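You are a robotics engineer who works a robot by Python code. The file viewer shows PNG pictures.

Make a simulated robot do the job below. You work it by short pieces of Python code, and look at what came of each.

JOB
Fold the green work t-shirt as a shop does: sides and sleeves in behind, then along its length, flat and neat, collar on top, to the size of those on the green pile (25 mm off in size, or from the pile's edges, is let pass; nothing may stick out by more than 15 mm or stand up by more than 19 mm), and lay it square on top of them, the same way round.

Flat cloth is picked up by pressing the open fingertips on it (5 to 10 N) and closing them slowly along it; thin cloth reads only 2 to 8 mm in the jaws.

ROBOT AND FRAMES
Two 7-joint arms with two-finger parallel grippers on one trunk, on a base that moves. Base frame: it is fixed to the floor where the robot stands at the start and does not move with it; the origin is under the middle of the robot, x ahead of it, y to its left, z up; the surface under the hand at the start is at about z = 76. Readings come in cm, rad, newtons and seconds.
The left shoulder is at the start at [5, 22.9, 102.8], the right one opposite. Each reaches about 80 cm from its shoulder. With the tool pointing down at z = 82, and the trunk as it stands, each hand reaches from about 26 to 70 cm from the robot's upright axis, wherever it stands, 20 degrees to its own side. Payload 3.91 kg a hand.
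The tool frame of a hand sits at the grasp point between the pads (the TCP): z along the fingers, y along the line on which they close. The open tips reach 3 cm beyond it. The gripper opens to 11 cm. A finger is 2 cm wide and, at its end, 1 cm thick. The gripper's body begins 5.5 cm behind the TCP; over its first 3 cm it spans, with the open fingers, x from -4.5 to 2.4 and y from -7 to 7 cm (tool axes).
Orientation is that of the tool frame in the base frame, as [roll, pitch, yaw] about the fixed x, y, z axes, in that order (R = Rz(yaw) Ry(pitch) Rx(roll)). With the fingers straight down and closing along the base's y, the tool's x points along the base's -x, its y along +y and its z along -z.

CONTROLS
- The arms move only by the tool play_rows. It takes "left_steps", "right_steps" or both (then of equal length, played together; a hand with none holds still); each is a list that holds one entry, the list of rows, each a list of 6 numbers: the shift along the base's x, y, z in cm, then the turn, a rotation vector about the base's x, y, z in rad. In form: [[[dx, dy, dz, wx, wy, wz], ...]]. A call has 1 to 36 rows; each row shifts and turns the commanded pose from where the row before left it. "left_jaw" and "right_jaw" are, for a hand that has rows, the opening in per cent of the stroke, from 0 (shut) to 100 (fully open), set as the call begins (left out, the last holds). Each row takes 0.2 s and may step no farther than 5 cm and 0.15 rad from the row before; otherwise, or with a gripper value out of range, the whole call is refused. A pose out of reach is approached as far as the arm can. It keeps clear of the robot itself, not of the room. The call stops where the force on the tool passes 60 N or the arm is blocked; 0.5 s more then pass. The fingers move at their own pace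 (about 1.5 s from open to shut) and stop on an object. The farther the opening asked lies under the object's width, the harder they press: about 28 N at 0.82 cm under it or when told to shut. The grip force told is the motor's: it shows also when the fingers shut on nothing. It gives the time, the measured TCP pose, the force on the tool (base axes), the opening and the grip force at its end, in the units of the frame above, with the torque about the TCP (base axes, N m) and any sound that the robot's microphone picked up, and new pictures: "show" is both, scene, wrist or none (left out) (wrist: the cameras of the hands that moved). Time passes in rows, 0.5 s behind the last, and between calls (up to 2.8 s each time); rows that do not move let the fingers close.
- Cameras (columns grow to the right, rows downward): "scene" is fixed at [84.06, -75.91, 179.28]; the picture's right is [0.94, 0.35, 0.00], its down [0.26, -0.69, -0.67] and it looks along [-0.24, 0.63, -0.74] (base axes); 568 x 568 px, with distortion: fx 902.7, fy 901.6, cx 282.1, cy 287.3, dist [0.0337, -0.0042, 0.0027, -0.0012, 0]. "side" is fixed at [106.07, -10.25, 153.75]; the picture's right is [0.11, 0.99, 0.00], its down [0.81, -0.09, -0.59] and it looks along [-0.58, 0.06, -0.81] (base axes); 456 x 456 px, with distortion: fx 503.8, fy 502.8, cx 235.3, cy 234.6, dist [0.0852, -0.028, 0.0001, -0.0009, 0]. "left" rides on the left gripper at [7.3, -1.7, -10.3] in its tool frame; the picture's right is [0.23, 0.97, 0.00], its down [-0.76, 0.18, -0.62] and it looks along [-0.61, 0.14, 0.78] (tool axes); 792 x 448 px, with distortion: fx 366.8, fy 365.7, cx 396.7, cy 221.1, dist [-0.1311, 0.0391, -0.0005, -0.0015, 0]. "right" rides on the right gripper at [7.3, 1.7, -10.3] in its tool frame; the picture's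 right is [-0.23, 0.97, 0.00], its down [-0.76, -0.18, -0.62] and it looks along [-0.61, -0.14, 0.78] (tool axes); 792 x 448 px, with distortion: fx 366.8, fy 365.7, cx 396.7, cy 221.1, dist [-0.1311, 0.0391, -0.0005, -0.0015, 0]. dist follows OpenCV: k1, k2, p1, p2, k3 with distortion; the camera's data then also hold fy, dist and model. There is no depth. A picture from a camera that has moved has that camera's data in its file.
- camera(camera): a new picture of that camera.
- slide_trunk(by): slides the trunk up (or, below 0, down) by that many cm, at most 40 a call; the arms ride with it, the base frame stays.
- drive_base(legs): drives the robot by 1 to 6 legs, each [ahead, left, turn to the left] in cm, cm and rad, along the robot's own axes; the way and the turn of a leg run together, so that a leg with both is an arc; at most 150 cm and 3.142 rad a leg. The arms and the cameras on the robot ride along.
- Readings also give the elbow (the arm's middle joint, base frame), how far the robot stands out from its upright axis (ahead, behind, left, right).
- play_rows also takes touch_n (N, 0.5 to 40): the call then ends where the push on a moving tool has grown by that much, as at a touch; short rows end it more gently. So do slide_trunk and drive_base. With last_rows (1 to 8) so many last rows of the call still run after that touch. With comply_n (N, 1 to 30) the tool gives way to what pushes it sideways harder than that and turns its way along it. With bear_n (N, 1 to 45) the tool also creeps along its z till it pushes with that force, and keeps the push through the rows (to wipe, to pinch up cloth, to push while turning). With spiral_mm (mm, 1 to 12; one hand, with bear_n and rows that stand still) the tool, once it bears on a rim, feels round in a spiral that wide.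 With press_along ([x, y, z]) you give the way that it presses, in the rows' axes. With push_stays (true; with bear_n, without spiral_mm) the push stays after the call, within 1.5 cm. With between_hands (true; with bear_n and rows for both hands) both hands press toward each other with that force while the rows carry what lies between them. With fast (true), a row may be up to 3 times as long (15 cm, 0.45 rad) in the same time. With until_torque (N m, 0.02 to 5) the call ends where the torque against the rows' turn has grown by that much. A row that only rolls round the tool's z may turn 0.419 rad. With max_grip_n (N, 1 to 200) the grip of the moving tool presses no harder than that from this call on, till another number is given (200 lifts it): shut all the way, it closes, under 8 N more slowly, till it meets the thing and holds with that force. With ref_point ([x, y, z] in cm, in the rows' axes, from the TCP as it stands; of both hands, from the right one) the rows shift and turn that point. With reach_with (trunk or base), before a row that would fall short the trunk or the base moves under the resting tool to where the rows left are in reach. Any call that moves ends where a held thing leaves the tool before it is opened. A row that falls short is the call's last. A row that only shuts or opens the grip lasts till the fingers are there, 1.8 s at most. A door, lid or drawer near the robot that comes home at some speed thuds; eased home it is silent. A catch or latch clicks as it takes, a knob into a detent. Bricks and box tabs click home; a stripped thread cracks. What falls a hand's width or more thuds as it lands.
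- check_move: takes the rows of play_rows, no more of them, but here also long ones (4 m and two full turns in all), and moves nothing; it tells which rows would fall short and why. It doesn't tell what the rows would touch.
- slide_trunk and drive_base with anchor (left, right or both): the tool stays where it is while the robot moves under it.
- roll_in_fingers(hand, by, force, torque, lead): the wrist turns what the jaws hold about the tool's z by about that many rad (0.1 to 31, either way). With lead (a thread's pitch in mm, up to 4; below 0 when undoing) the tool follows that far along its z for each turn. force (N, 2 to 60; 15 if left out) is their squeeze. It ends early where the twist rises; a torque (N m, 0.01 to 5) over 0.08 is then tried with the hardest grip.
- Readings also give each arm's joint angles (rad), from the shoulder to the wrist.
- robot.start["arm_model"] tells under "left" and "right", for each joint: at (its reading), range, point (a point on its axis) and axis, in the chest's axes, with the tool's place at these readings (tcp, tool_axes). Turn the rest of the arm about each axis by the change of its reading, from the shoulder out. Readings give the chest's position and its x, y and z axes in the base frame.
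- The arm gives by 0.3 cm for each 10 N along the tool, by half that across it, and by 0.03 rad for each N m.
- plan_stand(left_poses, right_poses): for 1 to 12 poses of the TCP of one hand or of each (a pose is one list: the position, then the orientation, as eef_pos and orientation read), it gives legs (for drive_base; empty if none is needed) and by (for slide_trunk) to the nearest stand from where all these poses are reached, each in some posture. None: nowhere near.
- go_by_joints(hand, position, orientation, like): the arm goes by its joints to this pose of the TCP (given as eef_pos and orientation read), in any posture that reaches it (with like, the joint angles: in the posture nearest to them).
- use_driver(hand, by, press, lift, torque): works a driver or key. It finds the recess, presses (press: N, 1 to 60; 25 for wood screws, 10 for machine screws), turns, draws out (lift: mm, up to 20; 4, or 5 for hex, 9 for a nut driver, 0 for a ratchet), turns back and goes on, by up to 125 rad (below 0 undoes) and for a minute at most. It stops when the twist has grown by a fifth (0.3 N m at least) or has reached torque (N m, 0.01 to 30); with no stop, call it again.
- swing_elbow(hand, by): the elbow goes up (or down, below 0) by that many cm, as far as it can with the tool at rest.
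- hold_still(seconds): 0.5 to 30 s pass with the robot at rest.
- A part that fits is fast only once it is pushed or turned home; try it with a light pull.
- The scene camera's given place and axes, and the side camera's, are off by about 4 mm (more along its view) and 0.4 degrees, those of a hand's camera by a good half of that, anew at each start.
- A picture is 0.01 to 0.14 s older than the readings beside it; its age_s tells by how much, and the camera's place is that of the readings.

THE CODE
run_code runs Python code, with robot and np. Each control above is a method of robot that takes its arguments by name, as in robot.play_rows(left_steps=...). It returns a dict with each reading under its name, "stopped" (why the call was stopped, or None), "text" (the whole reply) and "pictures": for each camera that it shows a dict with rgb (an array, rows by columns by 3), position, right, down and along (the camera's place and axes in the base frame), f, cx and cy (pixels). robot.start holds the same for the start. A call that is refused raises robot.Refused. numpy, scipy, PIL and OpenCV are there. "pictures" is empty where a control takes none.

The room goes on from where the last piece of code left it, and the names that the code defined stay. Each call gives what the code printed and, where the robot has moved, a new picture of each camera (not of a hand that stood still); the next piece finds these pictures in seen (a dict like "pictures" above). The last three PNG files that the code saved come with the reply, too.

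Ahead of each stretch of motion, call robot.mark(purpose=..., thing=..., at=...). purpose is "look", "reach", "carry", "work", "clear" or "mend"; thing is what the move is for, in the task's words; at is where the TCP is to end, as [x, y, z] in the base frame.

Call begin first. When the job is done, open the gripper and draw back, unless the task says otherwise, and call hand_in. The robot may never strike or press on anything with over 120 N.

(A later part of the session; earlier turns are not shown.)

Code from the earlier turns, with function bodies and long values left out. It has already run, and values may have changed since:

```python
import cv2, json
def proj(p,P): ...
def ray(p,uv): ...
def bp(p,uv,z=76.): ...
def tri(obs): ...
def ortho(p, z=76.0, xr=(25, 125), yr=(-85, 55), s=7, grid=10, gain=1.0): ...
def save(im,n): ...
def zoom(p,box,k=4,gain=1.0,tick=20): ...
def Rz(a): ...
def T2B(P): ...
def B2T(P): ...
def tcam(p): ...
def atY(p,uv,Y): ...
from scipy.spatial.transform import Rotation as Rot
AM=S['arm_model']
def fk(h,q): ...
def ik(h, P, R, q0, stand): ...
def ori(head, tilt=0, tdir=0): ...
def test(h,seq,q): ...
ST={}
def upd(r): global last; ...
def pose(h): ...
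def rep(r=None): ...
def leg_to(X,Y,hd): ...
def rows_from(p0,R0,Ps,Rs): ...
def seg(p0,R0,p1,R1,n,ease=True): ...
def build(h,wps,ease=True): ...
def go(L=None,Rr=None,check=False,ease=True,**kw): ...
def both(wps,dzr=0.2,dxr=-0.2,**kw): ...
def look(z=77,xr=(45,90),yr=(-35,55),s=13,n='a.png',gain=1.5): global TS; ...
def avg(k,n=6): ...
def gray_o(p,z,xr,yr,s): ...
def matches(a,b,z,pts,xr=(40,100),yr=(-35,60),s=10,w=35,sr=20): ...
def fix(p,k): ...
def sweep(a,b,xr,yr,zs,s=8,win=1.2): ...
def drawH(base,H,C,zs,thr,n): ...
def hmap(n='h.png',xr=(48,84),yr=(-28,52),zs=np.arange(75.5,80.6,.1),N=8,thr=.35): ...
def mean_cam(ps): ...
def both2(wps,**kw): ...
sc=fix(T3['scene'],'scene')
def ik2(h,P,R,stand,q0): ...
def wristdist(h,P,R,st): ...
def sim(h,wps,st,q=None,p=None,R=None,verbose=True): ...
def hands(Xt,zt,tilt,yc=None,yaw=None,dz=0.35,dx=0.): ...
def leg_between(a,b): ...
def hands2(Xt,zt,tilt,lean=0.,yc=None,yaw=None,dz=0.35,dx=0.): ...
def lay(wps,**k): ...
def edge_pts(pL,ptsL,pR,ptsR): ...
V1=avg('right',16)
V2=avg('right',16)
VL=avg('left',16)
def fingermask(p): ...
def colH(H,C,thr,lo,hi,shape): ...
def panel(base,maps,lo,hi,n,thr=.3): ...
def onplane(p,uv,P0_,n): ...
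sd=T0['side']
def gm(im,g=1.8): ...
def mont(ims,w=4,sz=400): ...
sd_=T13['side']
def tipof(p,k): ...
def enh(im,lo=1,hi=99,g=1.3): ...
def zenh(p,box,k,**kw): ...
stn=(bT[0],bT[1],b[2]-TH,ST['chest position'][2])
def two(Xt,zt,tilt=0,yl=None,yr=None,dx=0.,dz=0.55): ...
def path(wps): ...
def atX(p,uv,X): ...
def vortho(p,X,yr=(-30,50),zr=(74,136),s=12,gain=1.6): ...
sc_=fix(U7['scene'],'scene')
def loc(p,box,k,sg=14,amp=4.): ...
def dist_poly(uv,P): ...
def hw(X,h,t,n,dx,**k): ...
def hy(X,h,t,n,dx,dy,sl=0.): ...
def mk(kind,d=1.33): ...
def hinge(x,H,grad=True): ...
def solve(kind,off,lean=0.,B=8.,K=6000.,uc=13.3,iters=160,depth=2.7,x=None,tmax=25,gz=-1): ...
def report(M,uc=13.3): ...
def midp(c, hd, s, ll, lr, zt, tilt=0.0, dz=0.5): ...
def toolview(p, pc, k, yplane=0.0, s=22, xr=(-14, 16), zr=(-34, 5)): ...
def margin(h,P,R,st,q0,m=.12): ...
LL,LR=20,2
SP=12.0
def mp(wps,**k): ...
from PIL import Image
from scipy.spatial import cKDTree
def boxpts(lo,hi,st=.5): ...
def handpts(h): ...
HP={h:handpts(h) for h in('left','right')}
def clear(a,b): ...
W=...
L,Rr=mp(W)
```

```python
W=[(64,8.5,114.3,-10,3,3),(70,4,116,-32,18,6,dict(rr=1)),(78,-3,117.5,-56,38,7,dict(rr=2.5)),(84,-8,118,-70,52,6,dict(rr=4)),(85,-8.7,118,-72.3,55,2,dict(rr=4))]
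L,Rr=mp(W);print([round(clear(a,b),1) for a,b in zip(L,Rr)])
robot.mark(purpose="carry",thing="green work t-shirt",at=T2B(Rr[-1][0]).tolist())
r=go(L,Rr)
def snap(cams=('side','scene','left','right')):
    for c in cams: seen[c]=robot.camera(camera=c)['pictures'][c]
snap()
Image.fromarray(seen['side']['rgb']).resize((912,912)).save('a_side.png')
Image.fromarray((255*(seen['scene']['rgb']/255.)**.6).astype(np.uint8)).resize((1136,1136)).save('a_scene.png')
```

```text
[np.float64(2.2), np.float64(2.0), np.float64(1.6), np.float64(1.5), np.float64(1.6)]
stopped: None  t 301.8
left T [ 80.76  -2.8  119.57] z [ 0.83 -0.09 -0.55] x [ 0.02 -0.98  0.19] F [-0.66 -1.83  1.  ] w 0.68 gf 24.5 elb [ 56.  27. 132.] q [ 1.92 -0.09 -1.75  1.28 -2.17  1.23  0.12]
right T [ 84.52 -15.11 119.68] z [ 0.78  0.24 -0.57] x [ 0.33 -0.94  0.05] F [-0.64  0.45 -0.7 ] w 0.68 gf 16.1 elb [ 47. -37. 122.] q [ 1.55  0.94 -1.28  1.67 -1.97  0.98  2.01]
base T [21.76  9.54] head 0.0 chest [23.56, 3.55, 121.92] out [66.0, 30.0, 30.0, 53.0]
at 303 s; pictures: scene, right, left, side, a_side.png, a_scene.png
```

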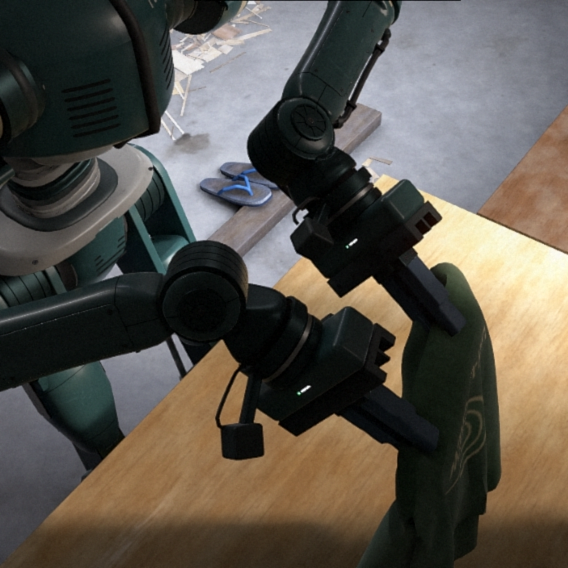

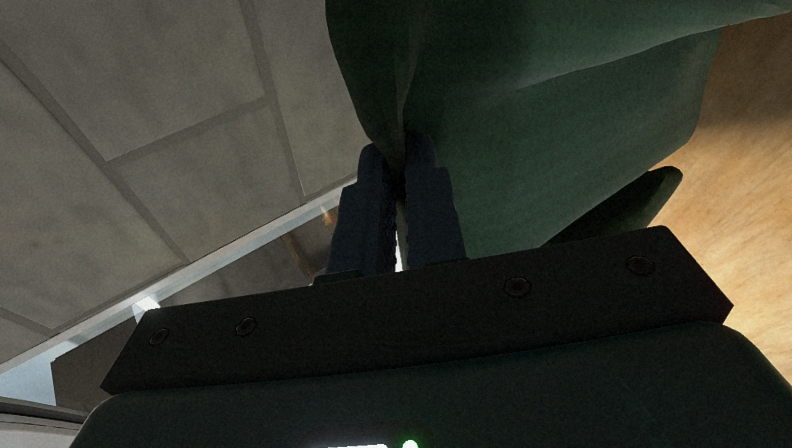

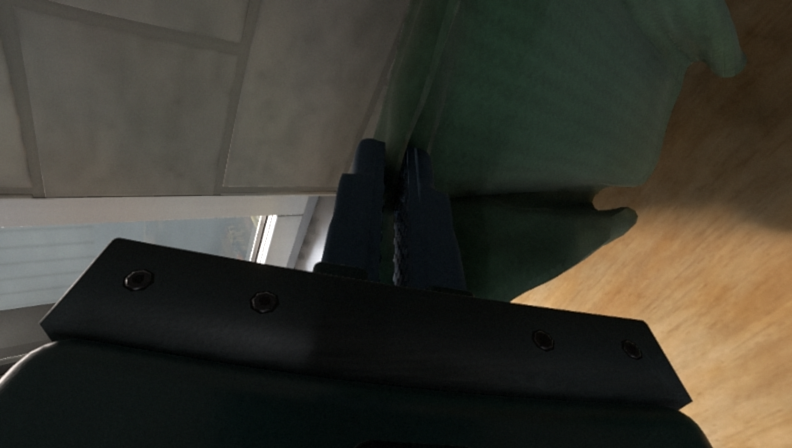

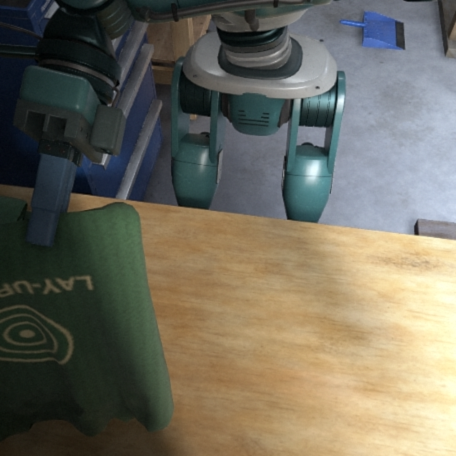

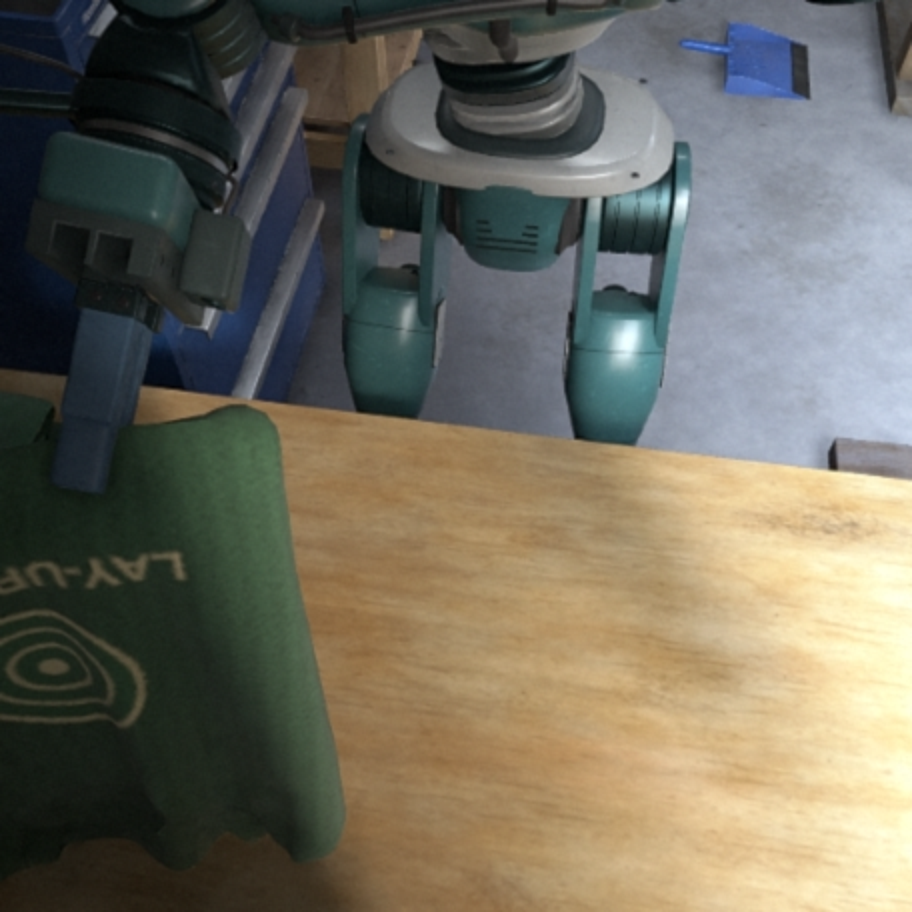

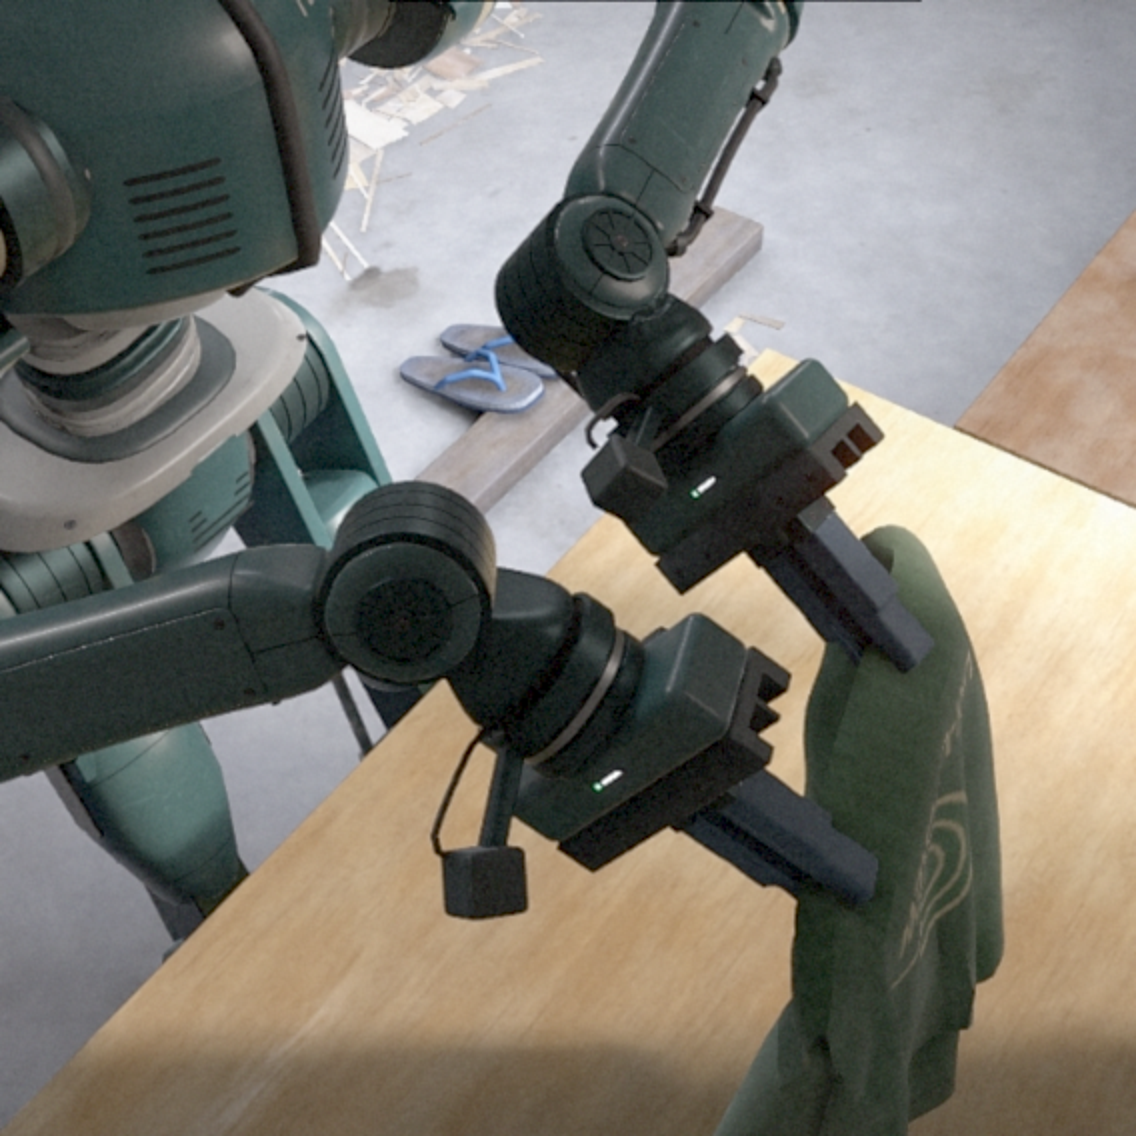

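```python
pL=avg('left',6);pR=avg('right',6)
def big(p,box,k,g):
    x0,y0,x1,y1=box
    im=p['rgb'][y0:y1,x0:x1].astype(float)
    im=(255*(im/255.)**(1/g)).astype(np.uint8)
    im=cv2.resize(im,None,fx=k,fy=k,interpolation=cv2.INTER_CUBIC)
    for x in range((x0//50+1)*50,x1,50):
        cv2.line(im,(int((x-x0)*k),0),(int((x-x0)*k),8),(255,255,0),1);cv2.putText(im,str(x),(int((x-x0)*k)-12,22),0,.45,(255,255,0),1)
    for y in range((y0//50+1)*50,y1,50):
        cv2.line(im,(0,int((y-y0)*k)),(8,int((y-y0)*k)),(255,255,0),1);cv2.putText(im,str(y),(10,int((y-y0)*k)+4),0,.45,(255,255,0),1)
    return im
Image.fromarray(big(pL,(340,0,792,330),3,1.9)).save('bL.png')
Image.fromarray(big(pR,(300,0,792,300),3,1.9)).save('bR.png')
print(pL['position'],pR['position'])
```

```text
[ 73.24  -8.84 127.93] [ 78.01 -24.84 124.52]
at 303 s; pictures: bL.png, bR.png
```

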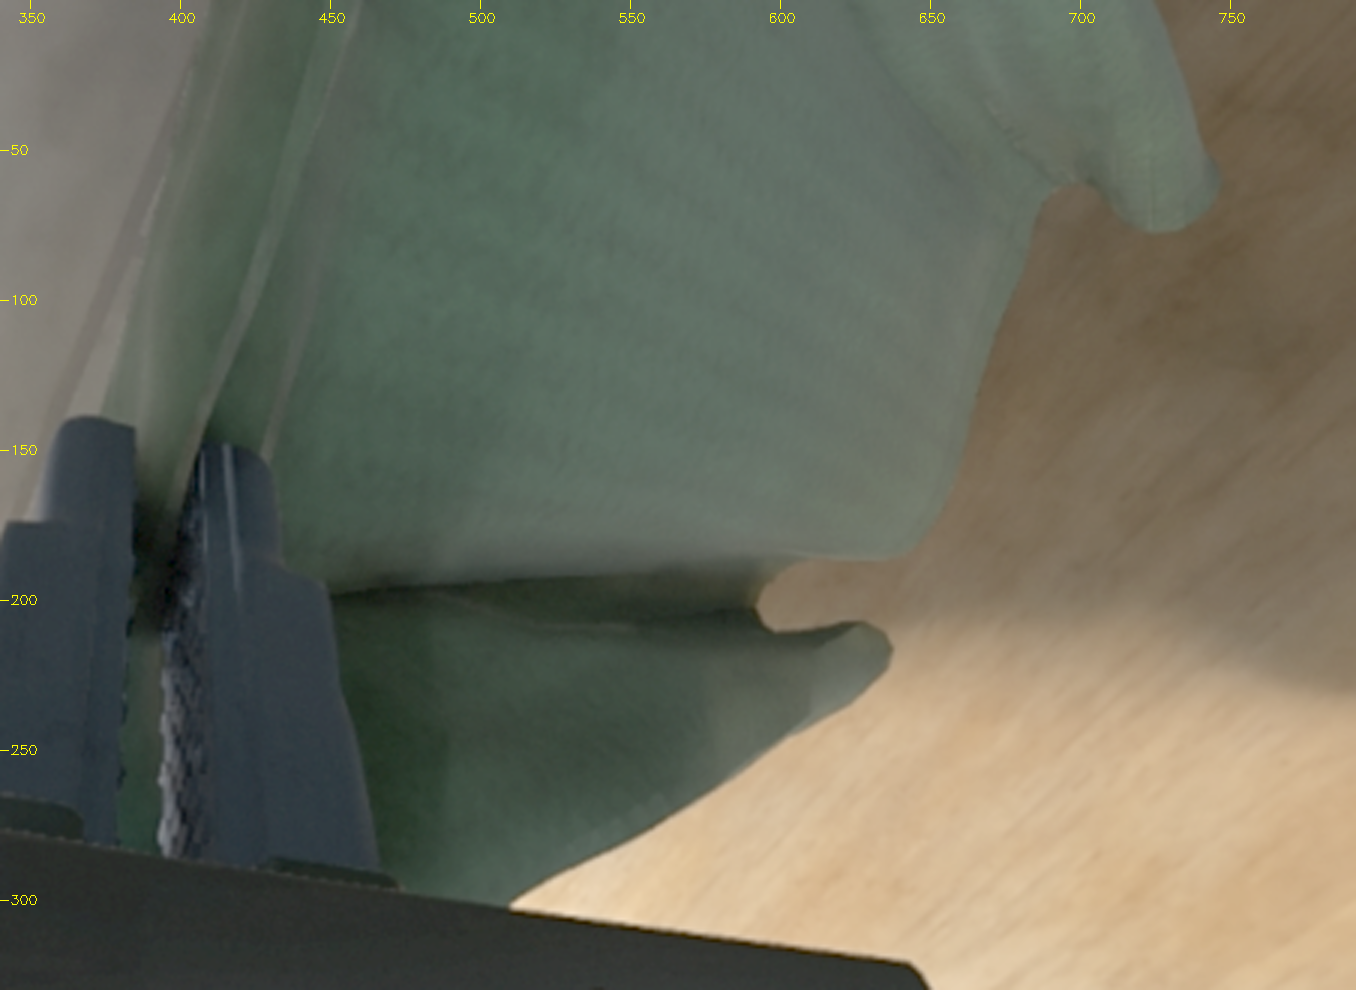

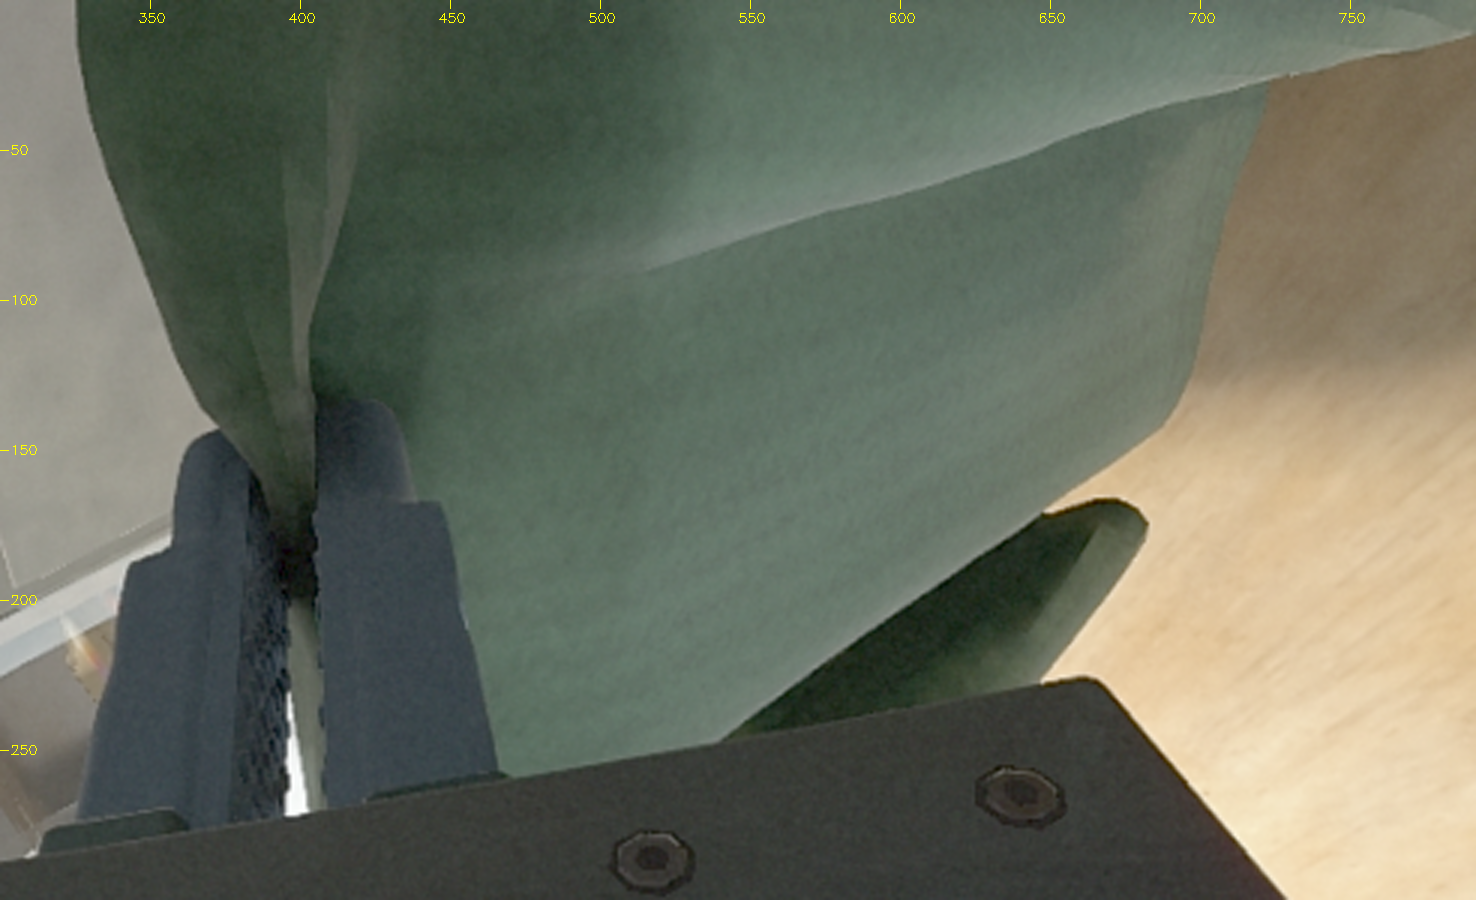

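```python
print(tri([(pL,(636,217)),(pR,(682,175))]))
print(tri([(pL,(648,178)),(pR,(692,135))]))
for z in (87,):
    a=ortho(pL,z,(70,100),(-30,12),18,5,1.9);b=ortho(pR,z,(70,100),(-30,12),18,5,1.9)
    save(np.vstack([a,b]),'o.png')
pS=tcam(seen['side']);pC=fix(tcam(seen['scene']),'scene') if False else tcam(seen['scene'])
```

```text
(array([80.49, -0.96, 86.72]), [array([-0.6, -0.3]), array([0.7, 0.2])])
(array([82.16, -4.63, 86.02]), [array([-0.5, -0.2]), array([0.6, 0.1])])
at 303 s; pictures: o.png
```

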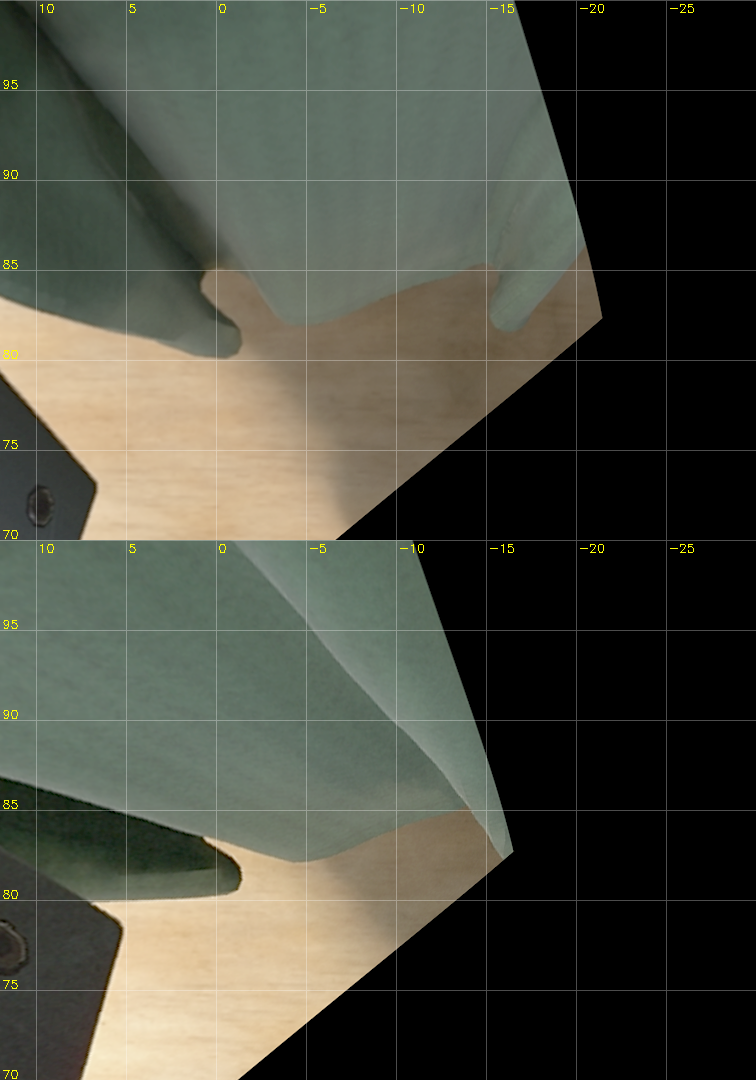

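```python
for h in('left','right'):print(h,np.array(AM[h]['range']).T)
pst=(21.1,-4.8,np.radians(-17.7),122)
qL=np.array(ST['left_joint angles']);qR=np.array(ST['right_joint angles'])
for t in (55,65,74):
  for o in (dict(),dict(ll=35,lr=15,rl=-12,rr=15),dict(ll=40,lr=22,rl=-20,rr=22),dict(ll=35,lr=15,rl=-25,rr=25),dict(ll=45,lr=25,rl=0,rr=0)):
    L,Rr=mp([(87.3,-44.3,110,-90,t,1,o)])
    eL,q1=margin('left',L[0][0],L[0][1],pst,qL,.06);eR,q2=margin('right',Rr[0][0],Rr[0][1],pst,qR,.06)
    print(t,o,'clear %.1f'%clear(L[0],Rr[0]),'eL %.1f eR %.1f'%(eL,eR),q1.round(2),q2.round(2))
```

```text
left [[-1.15 -0.4  -2.57  0.03 -2.86 -2.01 -3.  ]
 [ 2.97  2.57  2.57  2.51  2.86  2.01  3.  ]]
right [[-1.15 -0.4  -2.57  0.03 -2.86 -2.01 -3.  ]
 [ 2.97  2.57  2.57  2.51  2.86  2.01  3.  ]]
55 {} clear 2.2 eL 0.0 eR 0.0 [ 1.65 -0.3  -1.81  0.58 -2.18  0.86 -0.2 ] [ 1.43  0.59 -1.25  1.01 -1.83  0.75  1.64]
55 {'ll': 35, 'lr': 15, 'rl': -12, 'rr': 15} clear 5.3 eL 0.0 eR 0.0 [ 1.65 -0.2  -1.74  0.66 -2.05  0.76 -0.51] [ 1.43  0.56 -1.18  0.91 -1.71  0.82  1.25]
55 {'ll': 40, 'lr': 22, 'rl': -20, 'rr': 22} clear 5.1 eL 0.0 eR 0.0 [ 1.63 -0.24 -1.66  0.55 -1.96  0.81 -0.78] [ 1.44  0.51 -1.14  0.81 -1.65  0.9   1.05]
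55 {'ll': 35, 'lr': 15, 'rl': -25, 'rr': 25} clear 0.6 eL 0.9 eR 0.0 [ 1.62 -0.34 -1.57  0.43 -2.11  0.95 -0.82] [ 1.47  0.57 -1.3   0.99 -1.85  0.79  1.33]
55 {'ll': 45, 'lr': 25, 'rl': 0, 'rr': 0} clear 10.4 eL 0.0 eR 0.0 [ 1.62 -0.   -1.81  0.9  -2.18  0.39 -0.22] [ 1.45  0.35 -0.8   0.33 -1.42  1.1   0.75]
65 {} clear 2.2 eL 0.0 eR 0.0 [ 1.66 -0.28 -1.94  0.71 -2.41  0.86  0.06] [ 1.37  0.67 -1.28  1.13 -1.93  0.52  1.75]
65 {'ll': 35, 'lr': 15, 'rl': -12, 'rr': 15} clear 6.1 eL 0.0 eR 0.0 [ 1.68 -0.16 -1.9   0.82 -2.28  0.69 -0.25] [ 1.33  0.63 -1.13  1.01 -1.66  0.64  1.15]
65 {'ll': 40, 'lr': 22, 'rl': -20, 'rr': 22} clear 6.3 eL 0.0 eR 0.0 [ 1.67 -0.16 -1.84  0.76 -2.12  0.69 -0.55] [ 1.34  0.58 -1.05  0.91 -1.59  0.76  0.9 ]
65 {'ll': 35, 'lr': 15, 'rl': -25, 'rr': 25} clear 2.1 eL 0.0 eR 0.0 [ 1.66 -0.28 -1.83  0.6  -2.11  0.82 -0.65] [ 1.4   0.65 -1.28  1.07 -1.81  0.6   1.24]
65 {'ll': 45, 'lr': 25, 'rl': 0, 'rr': 0} clear 10.4 eL 0.0 eR 0.0 [ 1.57  0.02 -1.78  0.97 -2.67  0.42  0.06] [ 1.28  0.46 -0.73  0.6  -1.35  0.96  0.7 ]
74 {} clear 2.2 eL 0.0 eR 0.0 [ 1.64 -0.29 -2.04  0.76 -2.62  0.89  0.25] [ 1.29  0.7  -1.27  1.18 -2.12  0.32  1.9 ]
74 {'ll': 35, 'lr': 15, 'rl': -12, 'rr': 15} clear 7.0 eL 0.0 eR 0.0 [ 1.68 -0.14 -1.99  0.9  -2.55  0.67 -0.03] [ 1.21  0.64 -1.01  1.05 -1.58  0.51  0.95]
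74 {'ll': 40, 'lr': 22, 'rl': -20, 'rr': 22} clear 7.4 eL 0.0 eR 0.0 [ 1.7  -0.13 -1.98  0.87 -2.33  0.62 -0.32] [ 1.22  0.59 -0.91  0.94 -1.5   0.67  0.67]
74 {'ll': 35, 'lr': 15, 'rl': -25, 'rr': 25} clear 3.7 eL 0.0 eR 0.0 [ 1.7  -0.22 -1.97  0.78 -2.27  0.75 -0.44] [ 1.29  0.68 -1.18  1.09 -1.7   0.45  1.02]
74 {'ll': 45, 'lr': 25, 'rl': 0, 'rr': 0} clear 10.4 eL 1.9 eR 0.0 [ 1.36  0.02 -1.39  0.95 -2.8   0.46 -0.37] [ 1.17  0.47 -0.61  0.69 -1.3   0.87  0.55]
at 303 s; pictures: none, as the robot has not moved
```

```python
O1=dict(ll=37,lr=18,rl=-14,rr=16)
L,Rr=mp([(83,1,118,-72.3,55,12,O1)])
print(clear(L[0],Rr[0]))
c=go(L,Rr,check=True)
if 'every row is in reach' in c['text']:
    robot.mark(purpose="work",thing="green work t-shirt (spread it flat as it hangs)",at=T2B(Rr[-1][0]).tolist())
    r=go(L,Rr)
    def views(z=87,xr=(68,98),yr=(-20,22)):
        global pL,pR,pS,pC
        pL=avg('left',5);pR=avg('right',5);pS=avg('side',4);pC=fix(avg('scene',4),'scene')
        a=ortho(pL,z,xr,yr,16,5,1.9);b=ortho(pR,z,xr,yr,16,5,1.9)
        save(np.vstack([a,b]),'o.png')
    views()
    save(zoom(pS,(0,180,260,456),4,1.4),'s.png');save(zoom(pC,(300,200,568,568),3,1.9),'c.png')
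```

```text
5.9173575106924305
every row is in reach
stopped: None  t 305.9
left T [ 78.78   7.4  119.81] z [ 0.77 -0.25 -0.58] x [-0.21 -0.97  0.14] F [-0.82 -2.8   0.8 ] w 0.68 gf 24.0 elb [ 55.  41. 133.] q [ 1.95  0.34 -1.74  1.7  -2.12  1.07 -0.11]
right T [ 82.77  -5.87 119.86] z [ 0.7   0.37 -0.61] x [ 0.53 -0.84  0.09] F [-0.69  1.47 -0.4 ] w 0.68 gf 16.3 elb [ 50. -34. 123.] q [ 1.59  0.79 -1.29  1.68 -1.9   1.02  1.92]
base T [21.76  9.54] head 0.0 chest [23.59, 3.54, 121.81] out [64.0, 30.0, 37.0, 50.0]
at 307 s; pictures: scene, right, left, side, o.png, s.png, c.png
```

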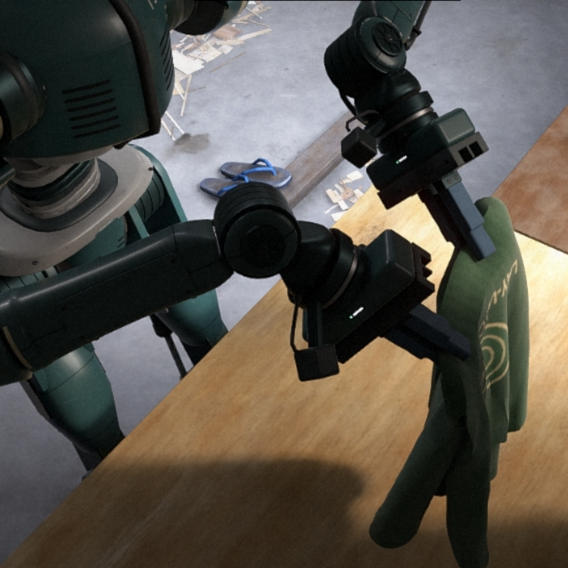

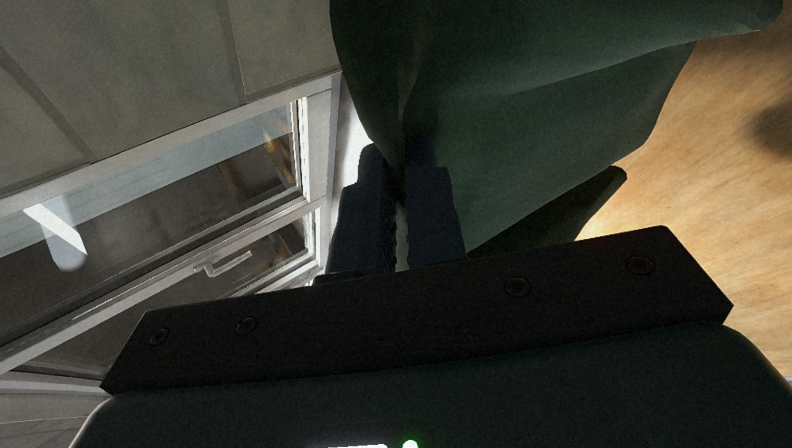

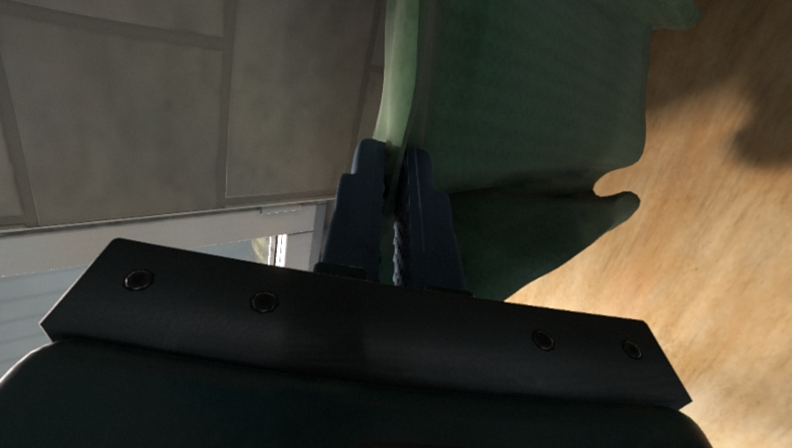

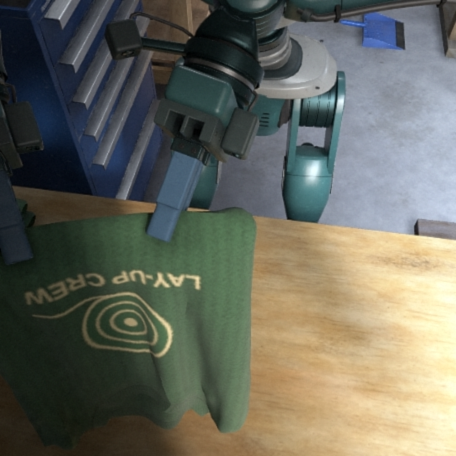

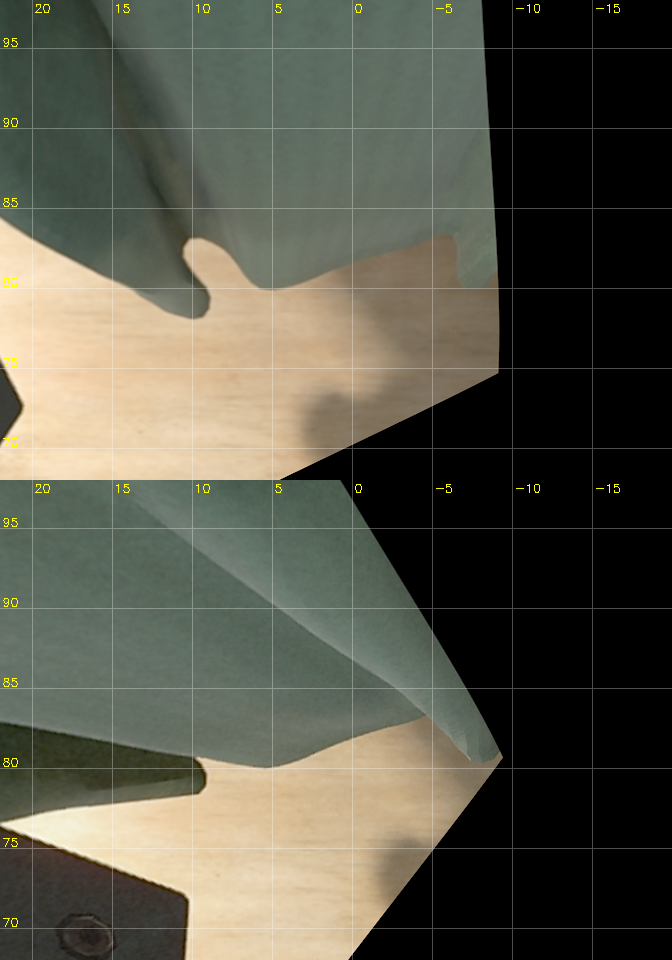

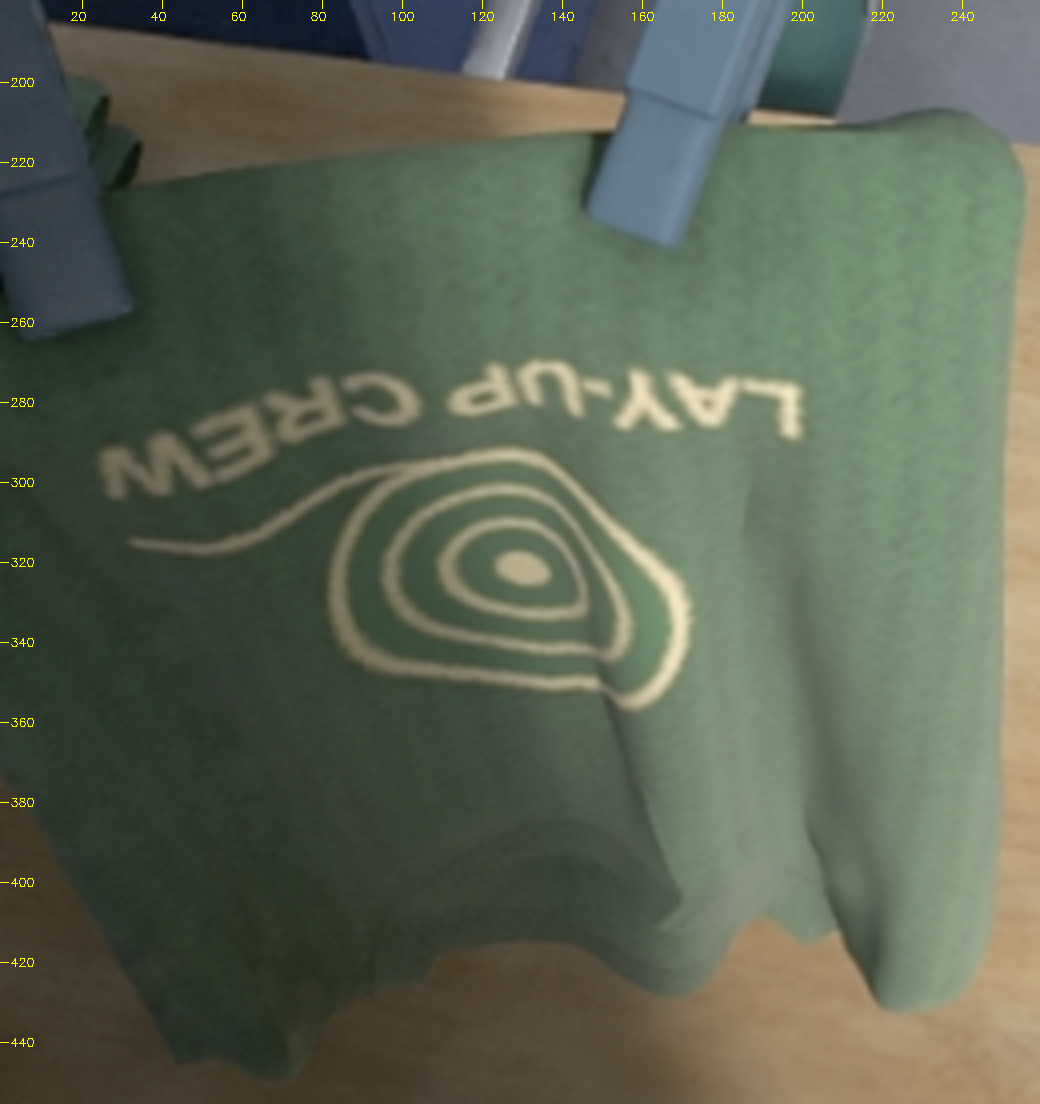

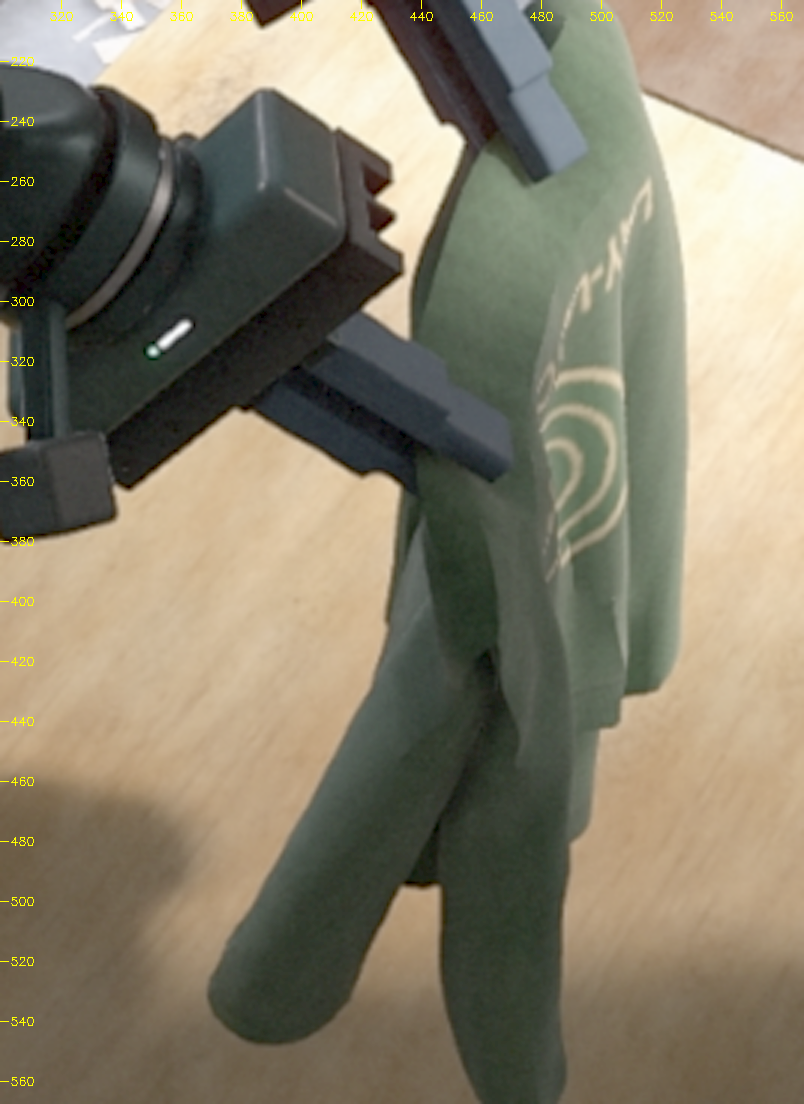

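```python
import os,glob,time
names=[k for k,v in globals().items() if isinstance(v,dict) and 'rgb' in v]
print([(k,globals()[k]['rgb'].shape[:2],np.round(globals()[k]['position'],0).tolist()) for k in names])
print([(f,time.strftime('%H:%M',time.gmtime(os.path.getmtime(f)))) for f in sorted(glob.glob('*.png'),key=os.path.getmtime)])
print(os.getcwd())
```

```text
[('p', (448, 792), [73.0, -62.0, 120.0]), ('sc', (568, 568), [100.0, -53.0, 179.0]), ('cl', (448, 792), [60.0, 11.0, 129.0]), ('pl', (448, 792), [65.0, -12.0, 89.0]), ('pr', (448, 792), [71.0, -31.0, 96.0]), ('V1', (448, 792), [52.0, -63.0, 114.0]), ('V2', (448, 792), [62.0, -62.0, 120.0]), ('VL', (448, 792), [44.0, -22.0, 123.0]), ('sd', (456, 456), [105.0, 17.0, 154.0]), ('ps', (456, 456), [105.0, 17.0, 154.0]), ('P_a', (448, 792), [72.0, -37.0, 94.0]), ('P_b', (448, 792), [71.0, -31.0, 96.0]), ('PS_b', (456, 456), [105.0, 17.0, 154.0]), ('PL_b', (448, 792), [78.0, 10.0, 111.0]), ('sc_', (568, 568), [100.0, -53.0, 179.0]), ('sd_', (456, 456), [105.0, 17.0, 154.0]), ('pL', (448, 792), [70.0, 3.0, 128.0]), ('pR', (448, 792), [79.0, -17.0, 125.0]), ('pS', (456, 456), [105.0, 17.0, 154.0]), ('pC', (568, 568), [100.0, -53.0, 179.0])]
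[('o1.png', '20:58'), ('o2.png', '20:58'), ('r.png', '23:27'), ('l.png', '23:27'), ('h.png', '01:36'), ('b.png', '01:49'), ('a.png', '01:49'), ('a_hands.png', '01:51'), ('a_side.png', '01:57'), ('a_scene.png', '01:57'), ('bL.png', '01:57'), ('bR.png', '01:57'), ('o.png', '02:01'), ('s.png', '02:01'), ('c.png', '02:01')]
/workdir/runs/start0
at 307 s; pictures: none, as the robot has not moved
```

```python
ims=[ortho(v,81,(42,92),(-68,-20),12,5,1.8) for v in (V1,V2,VL)]
save(np.hstack(ims),'old.png')
save(np.hstack([cv2.resize(gm(v['rgb'],1.4),(568,568)) for v in (sc_,sd_,sc,sd)]),'old2.png')
a=ortho(pS,84.5,(72,100),(-20,22),20,5,1.4);save(a,'s.png')
```

```text
at 307 s; pictures: old.png, s.png
```

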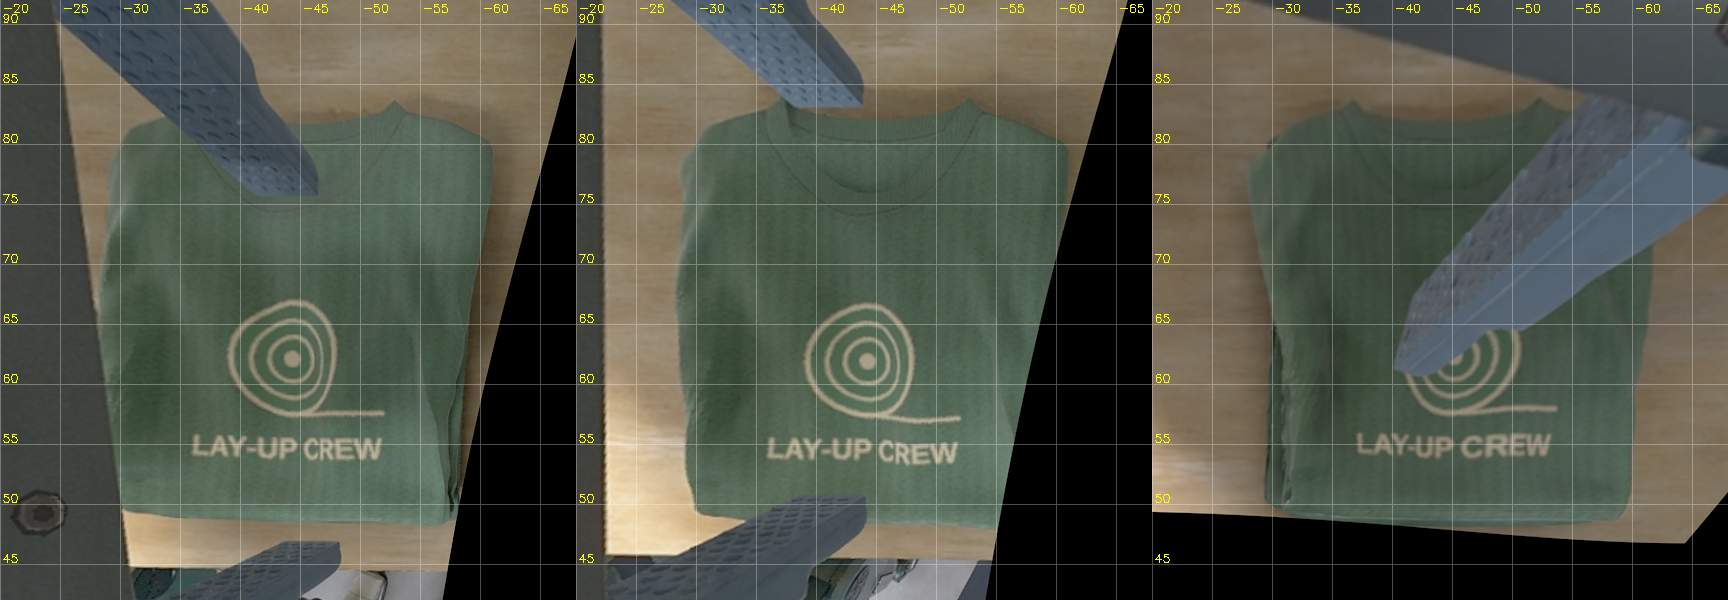

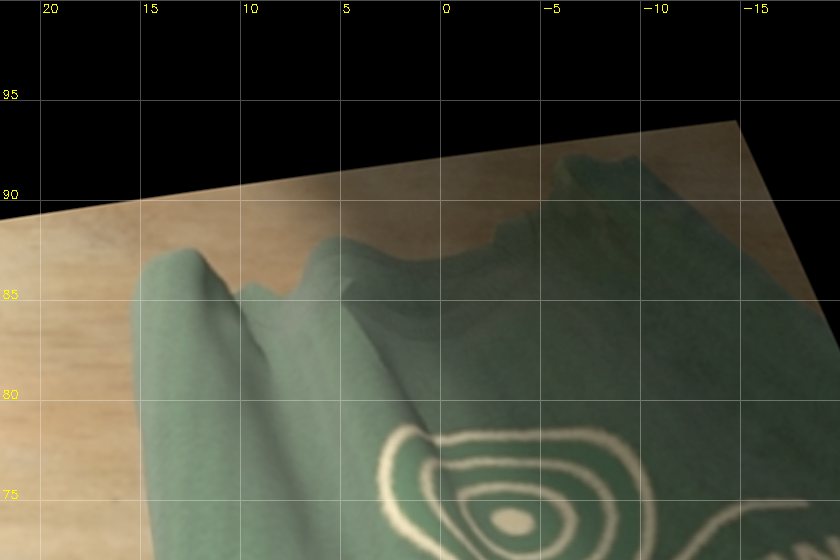

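```python
def lowest(h,w): return (HP[h][HP[h][:,2]<-5]@w[1].T+w[0])[:,2].min()
def tab(end,hd,tend,ll=20,lr=2,zend=79.6):
    u=np.array([np.cos(np.radians(hd+90)),np.sin(np.radians(hd+90))]);e=np.array(end,float)
    pts=[(39.5,113,66,5),(37,110.5,66,2),(30,108.2,64,4),(22,104.5,62,5),(13,95,60,6),(5,85,tend,6),(1.2,zend+1,tend,3),(0,zend,tend,2)]
    return [(*(e+d*u),z,hd,t,n,dict(ll=ll,lr=lr)) for d,z,t,n in pts]
for end,hd,te in (((57,-7.5),-72.3,58),((60,-8),-65,58),((61,-8),-60,55),((62,-6),-50,55)):
    Wt=tab(end,hd,te);L,Rr=mp(Wt)
    print(end,hd,te,'start',np.round(Wt[0][:2],1),'low',round(lowest('left',L[-1]),1),round(lowest('right',Rr[-1]),1))
    go(L,Rr,check=True)
```

```text
(57, -7.5) -72.3 58 start [94.6  4.5] low 77.1 78.2
every row is in reach
(60, -8) -65 58 start [95.8  8.7] low 77.1 78.2
every row is in reach
(61, -8) -60 55 start [95.2 11.7] low 77.6 78.7
every row is in reach
(62, -6) -50 55 start [92.3 19.4] low 77.6 78.7
left hand would fall short: row 32 (row 32: the arm would meet the robot's body; short by 0.8 cm and 0.0 rad; the last pose is in reach with the trunk moved by -5.0 cm; with reach_with the robot looks for a place from which the rows are in reach)
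at 307 s; pictures: scene, side
```

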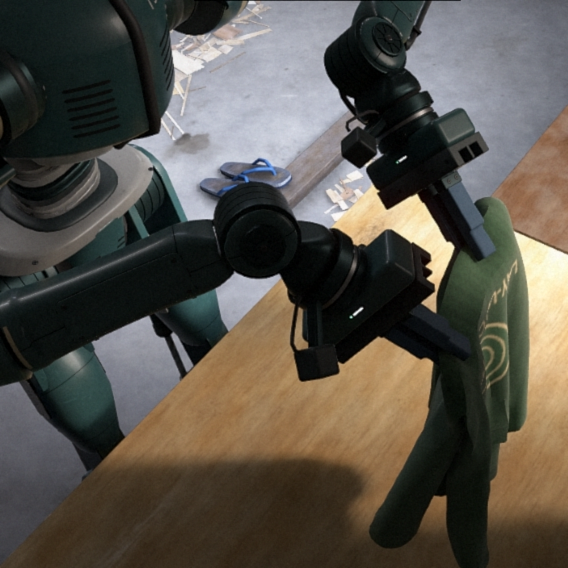

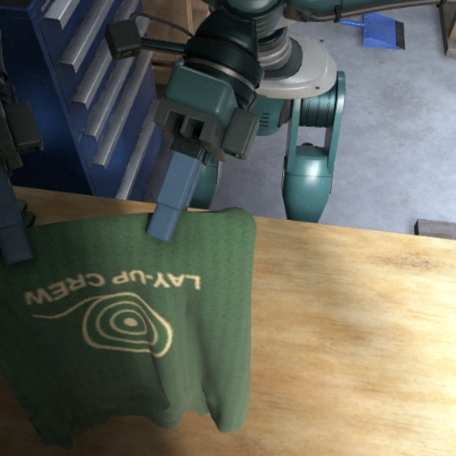

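```python
Wt=tab((57.5,-6.5),-72.3,55,ll=16,lr=8)
Wt[0]=Wt[0][:5]+(7,Wt[0][6])
L,Rr=mp(Wt)
print([round(clear(a,b),1) for a,b in zip(L,Rr)],lowest('left',L[-1]),lowest('right',Rr[-1]))
c=go(L,Rr,check=True)
if 'every row is in reach' in c['text']:
    robot.mark(purpose="mend",thing="green work t-shirt (rest it on the table to shift the grips outward; its hem gathered)",at=T2B(Rr[-1][0]).tolist())
    r=go(L[:4],Rr[:4])
    views(77,(66,104),(-20,22))
    save(zoom(pS,(0,180,300,456),3,1.4),'s.png')
```

```text
[np.float64(2.7), np.float64(2.7), np.float64(2.7), np.float64(2.7), np.float64(2.7), np.float64(2.7), np.float64(2.7), np.float64(2.7)] 77.84102476737576 78.53633967479578
every row is in reach
stopped: None  t 311.0
left T [ 73.94   5.97 105.8 ] z [ 0.89 -0.01 -0.45] x [ 0.05 -0.99  0.12] F [-0.68 -2.14  1.4 ] w 0.68 gf 23.7 elb [ 58.  34. 125.] q [ 1.68  0.12 -1.93  1.82 -2.64  1.49  0.5 ]
right T [ 77.84  -6.69 105.95] z [ 0.79  0.39 -0.46] x [ 0.42 -0.91 -0.06] F [ 0.07  0.12 -0.8 ] w 0.66 gf 16.1 elb [ 44. -38. 114.] q [ 1.1   0.97 -1.24  1.99 -2.56  0.73  2.48]
base T [21.75  9.55] head 0.0 chest [23.61, 3.54, 121.92] out [59.0, 30.0, 31.0, 54.0]
at 312 s; pictures: scene, right, left, side, o.png, s.png
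```

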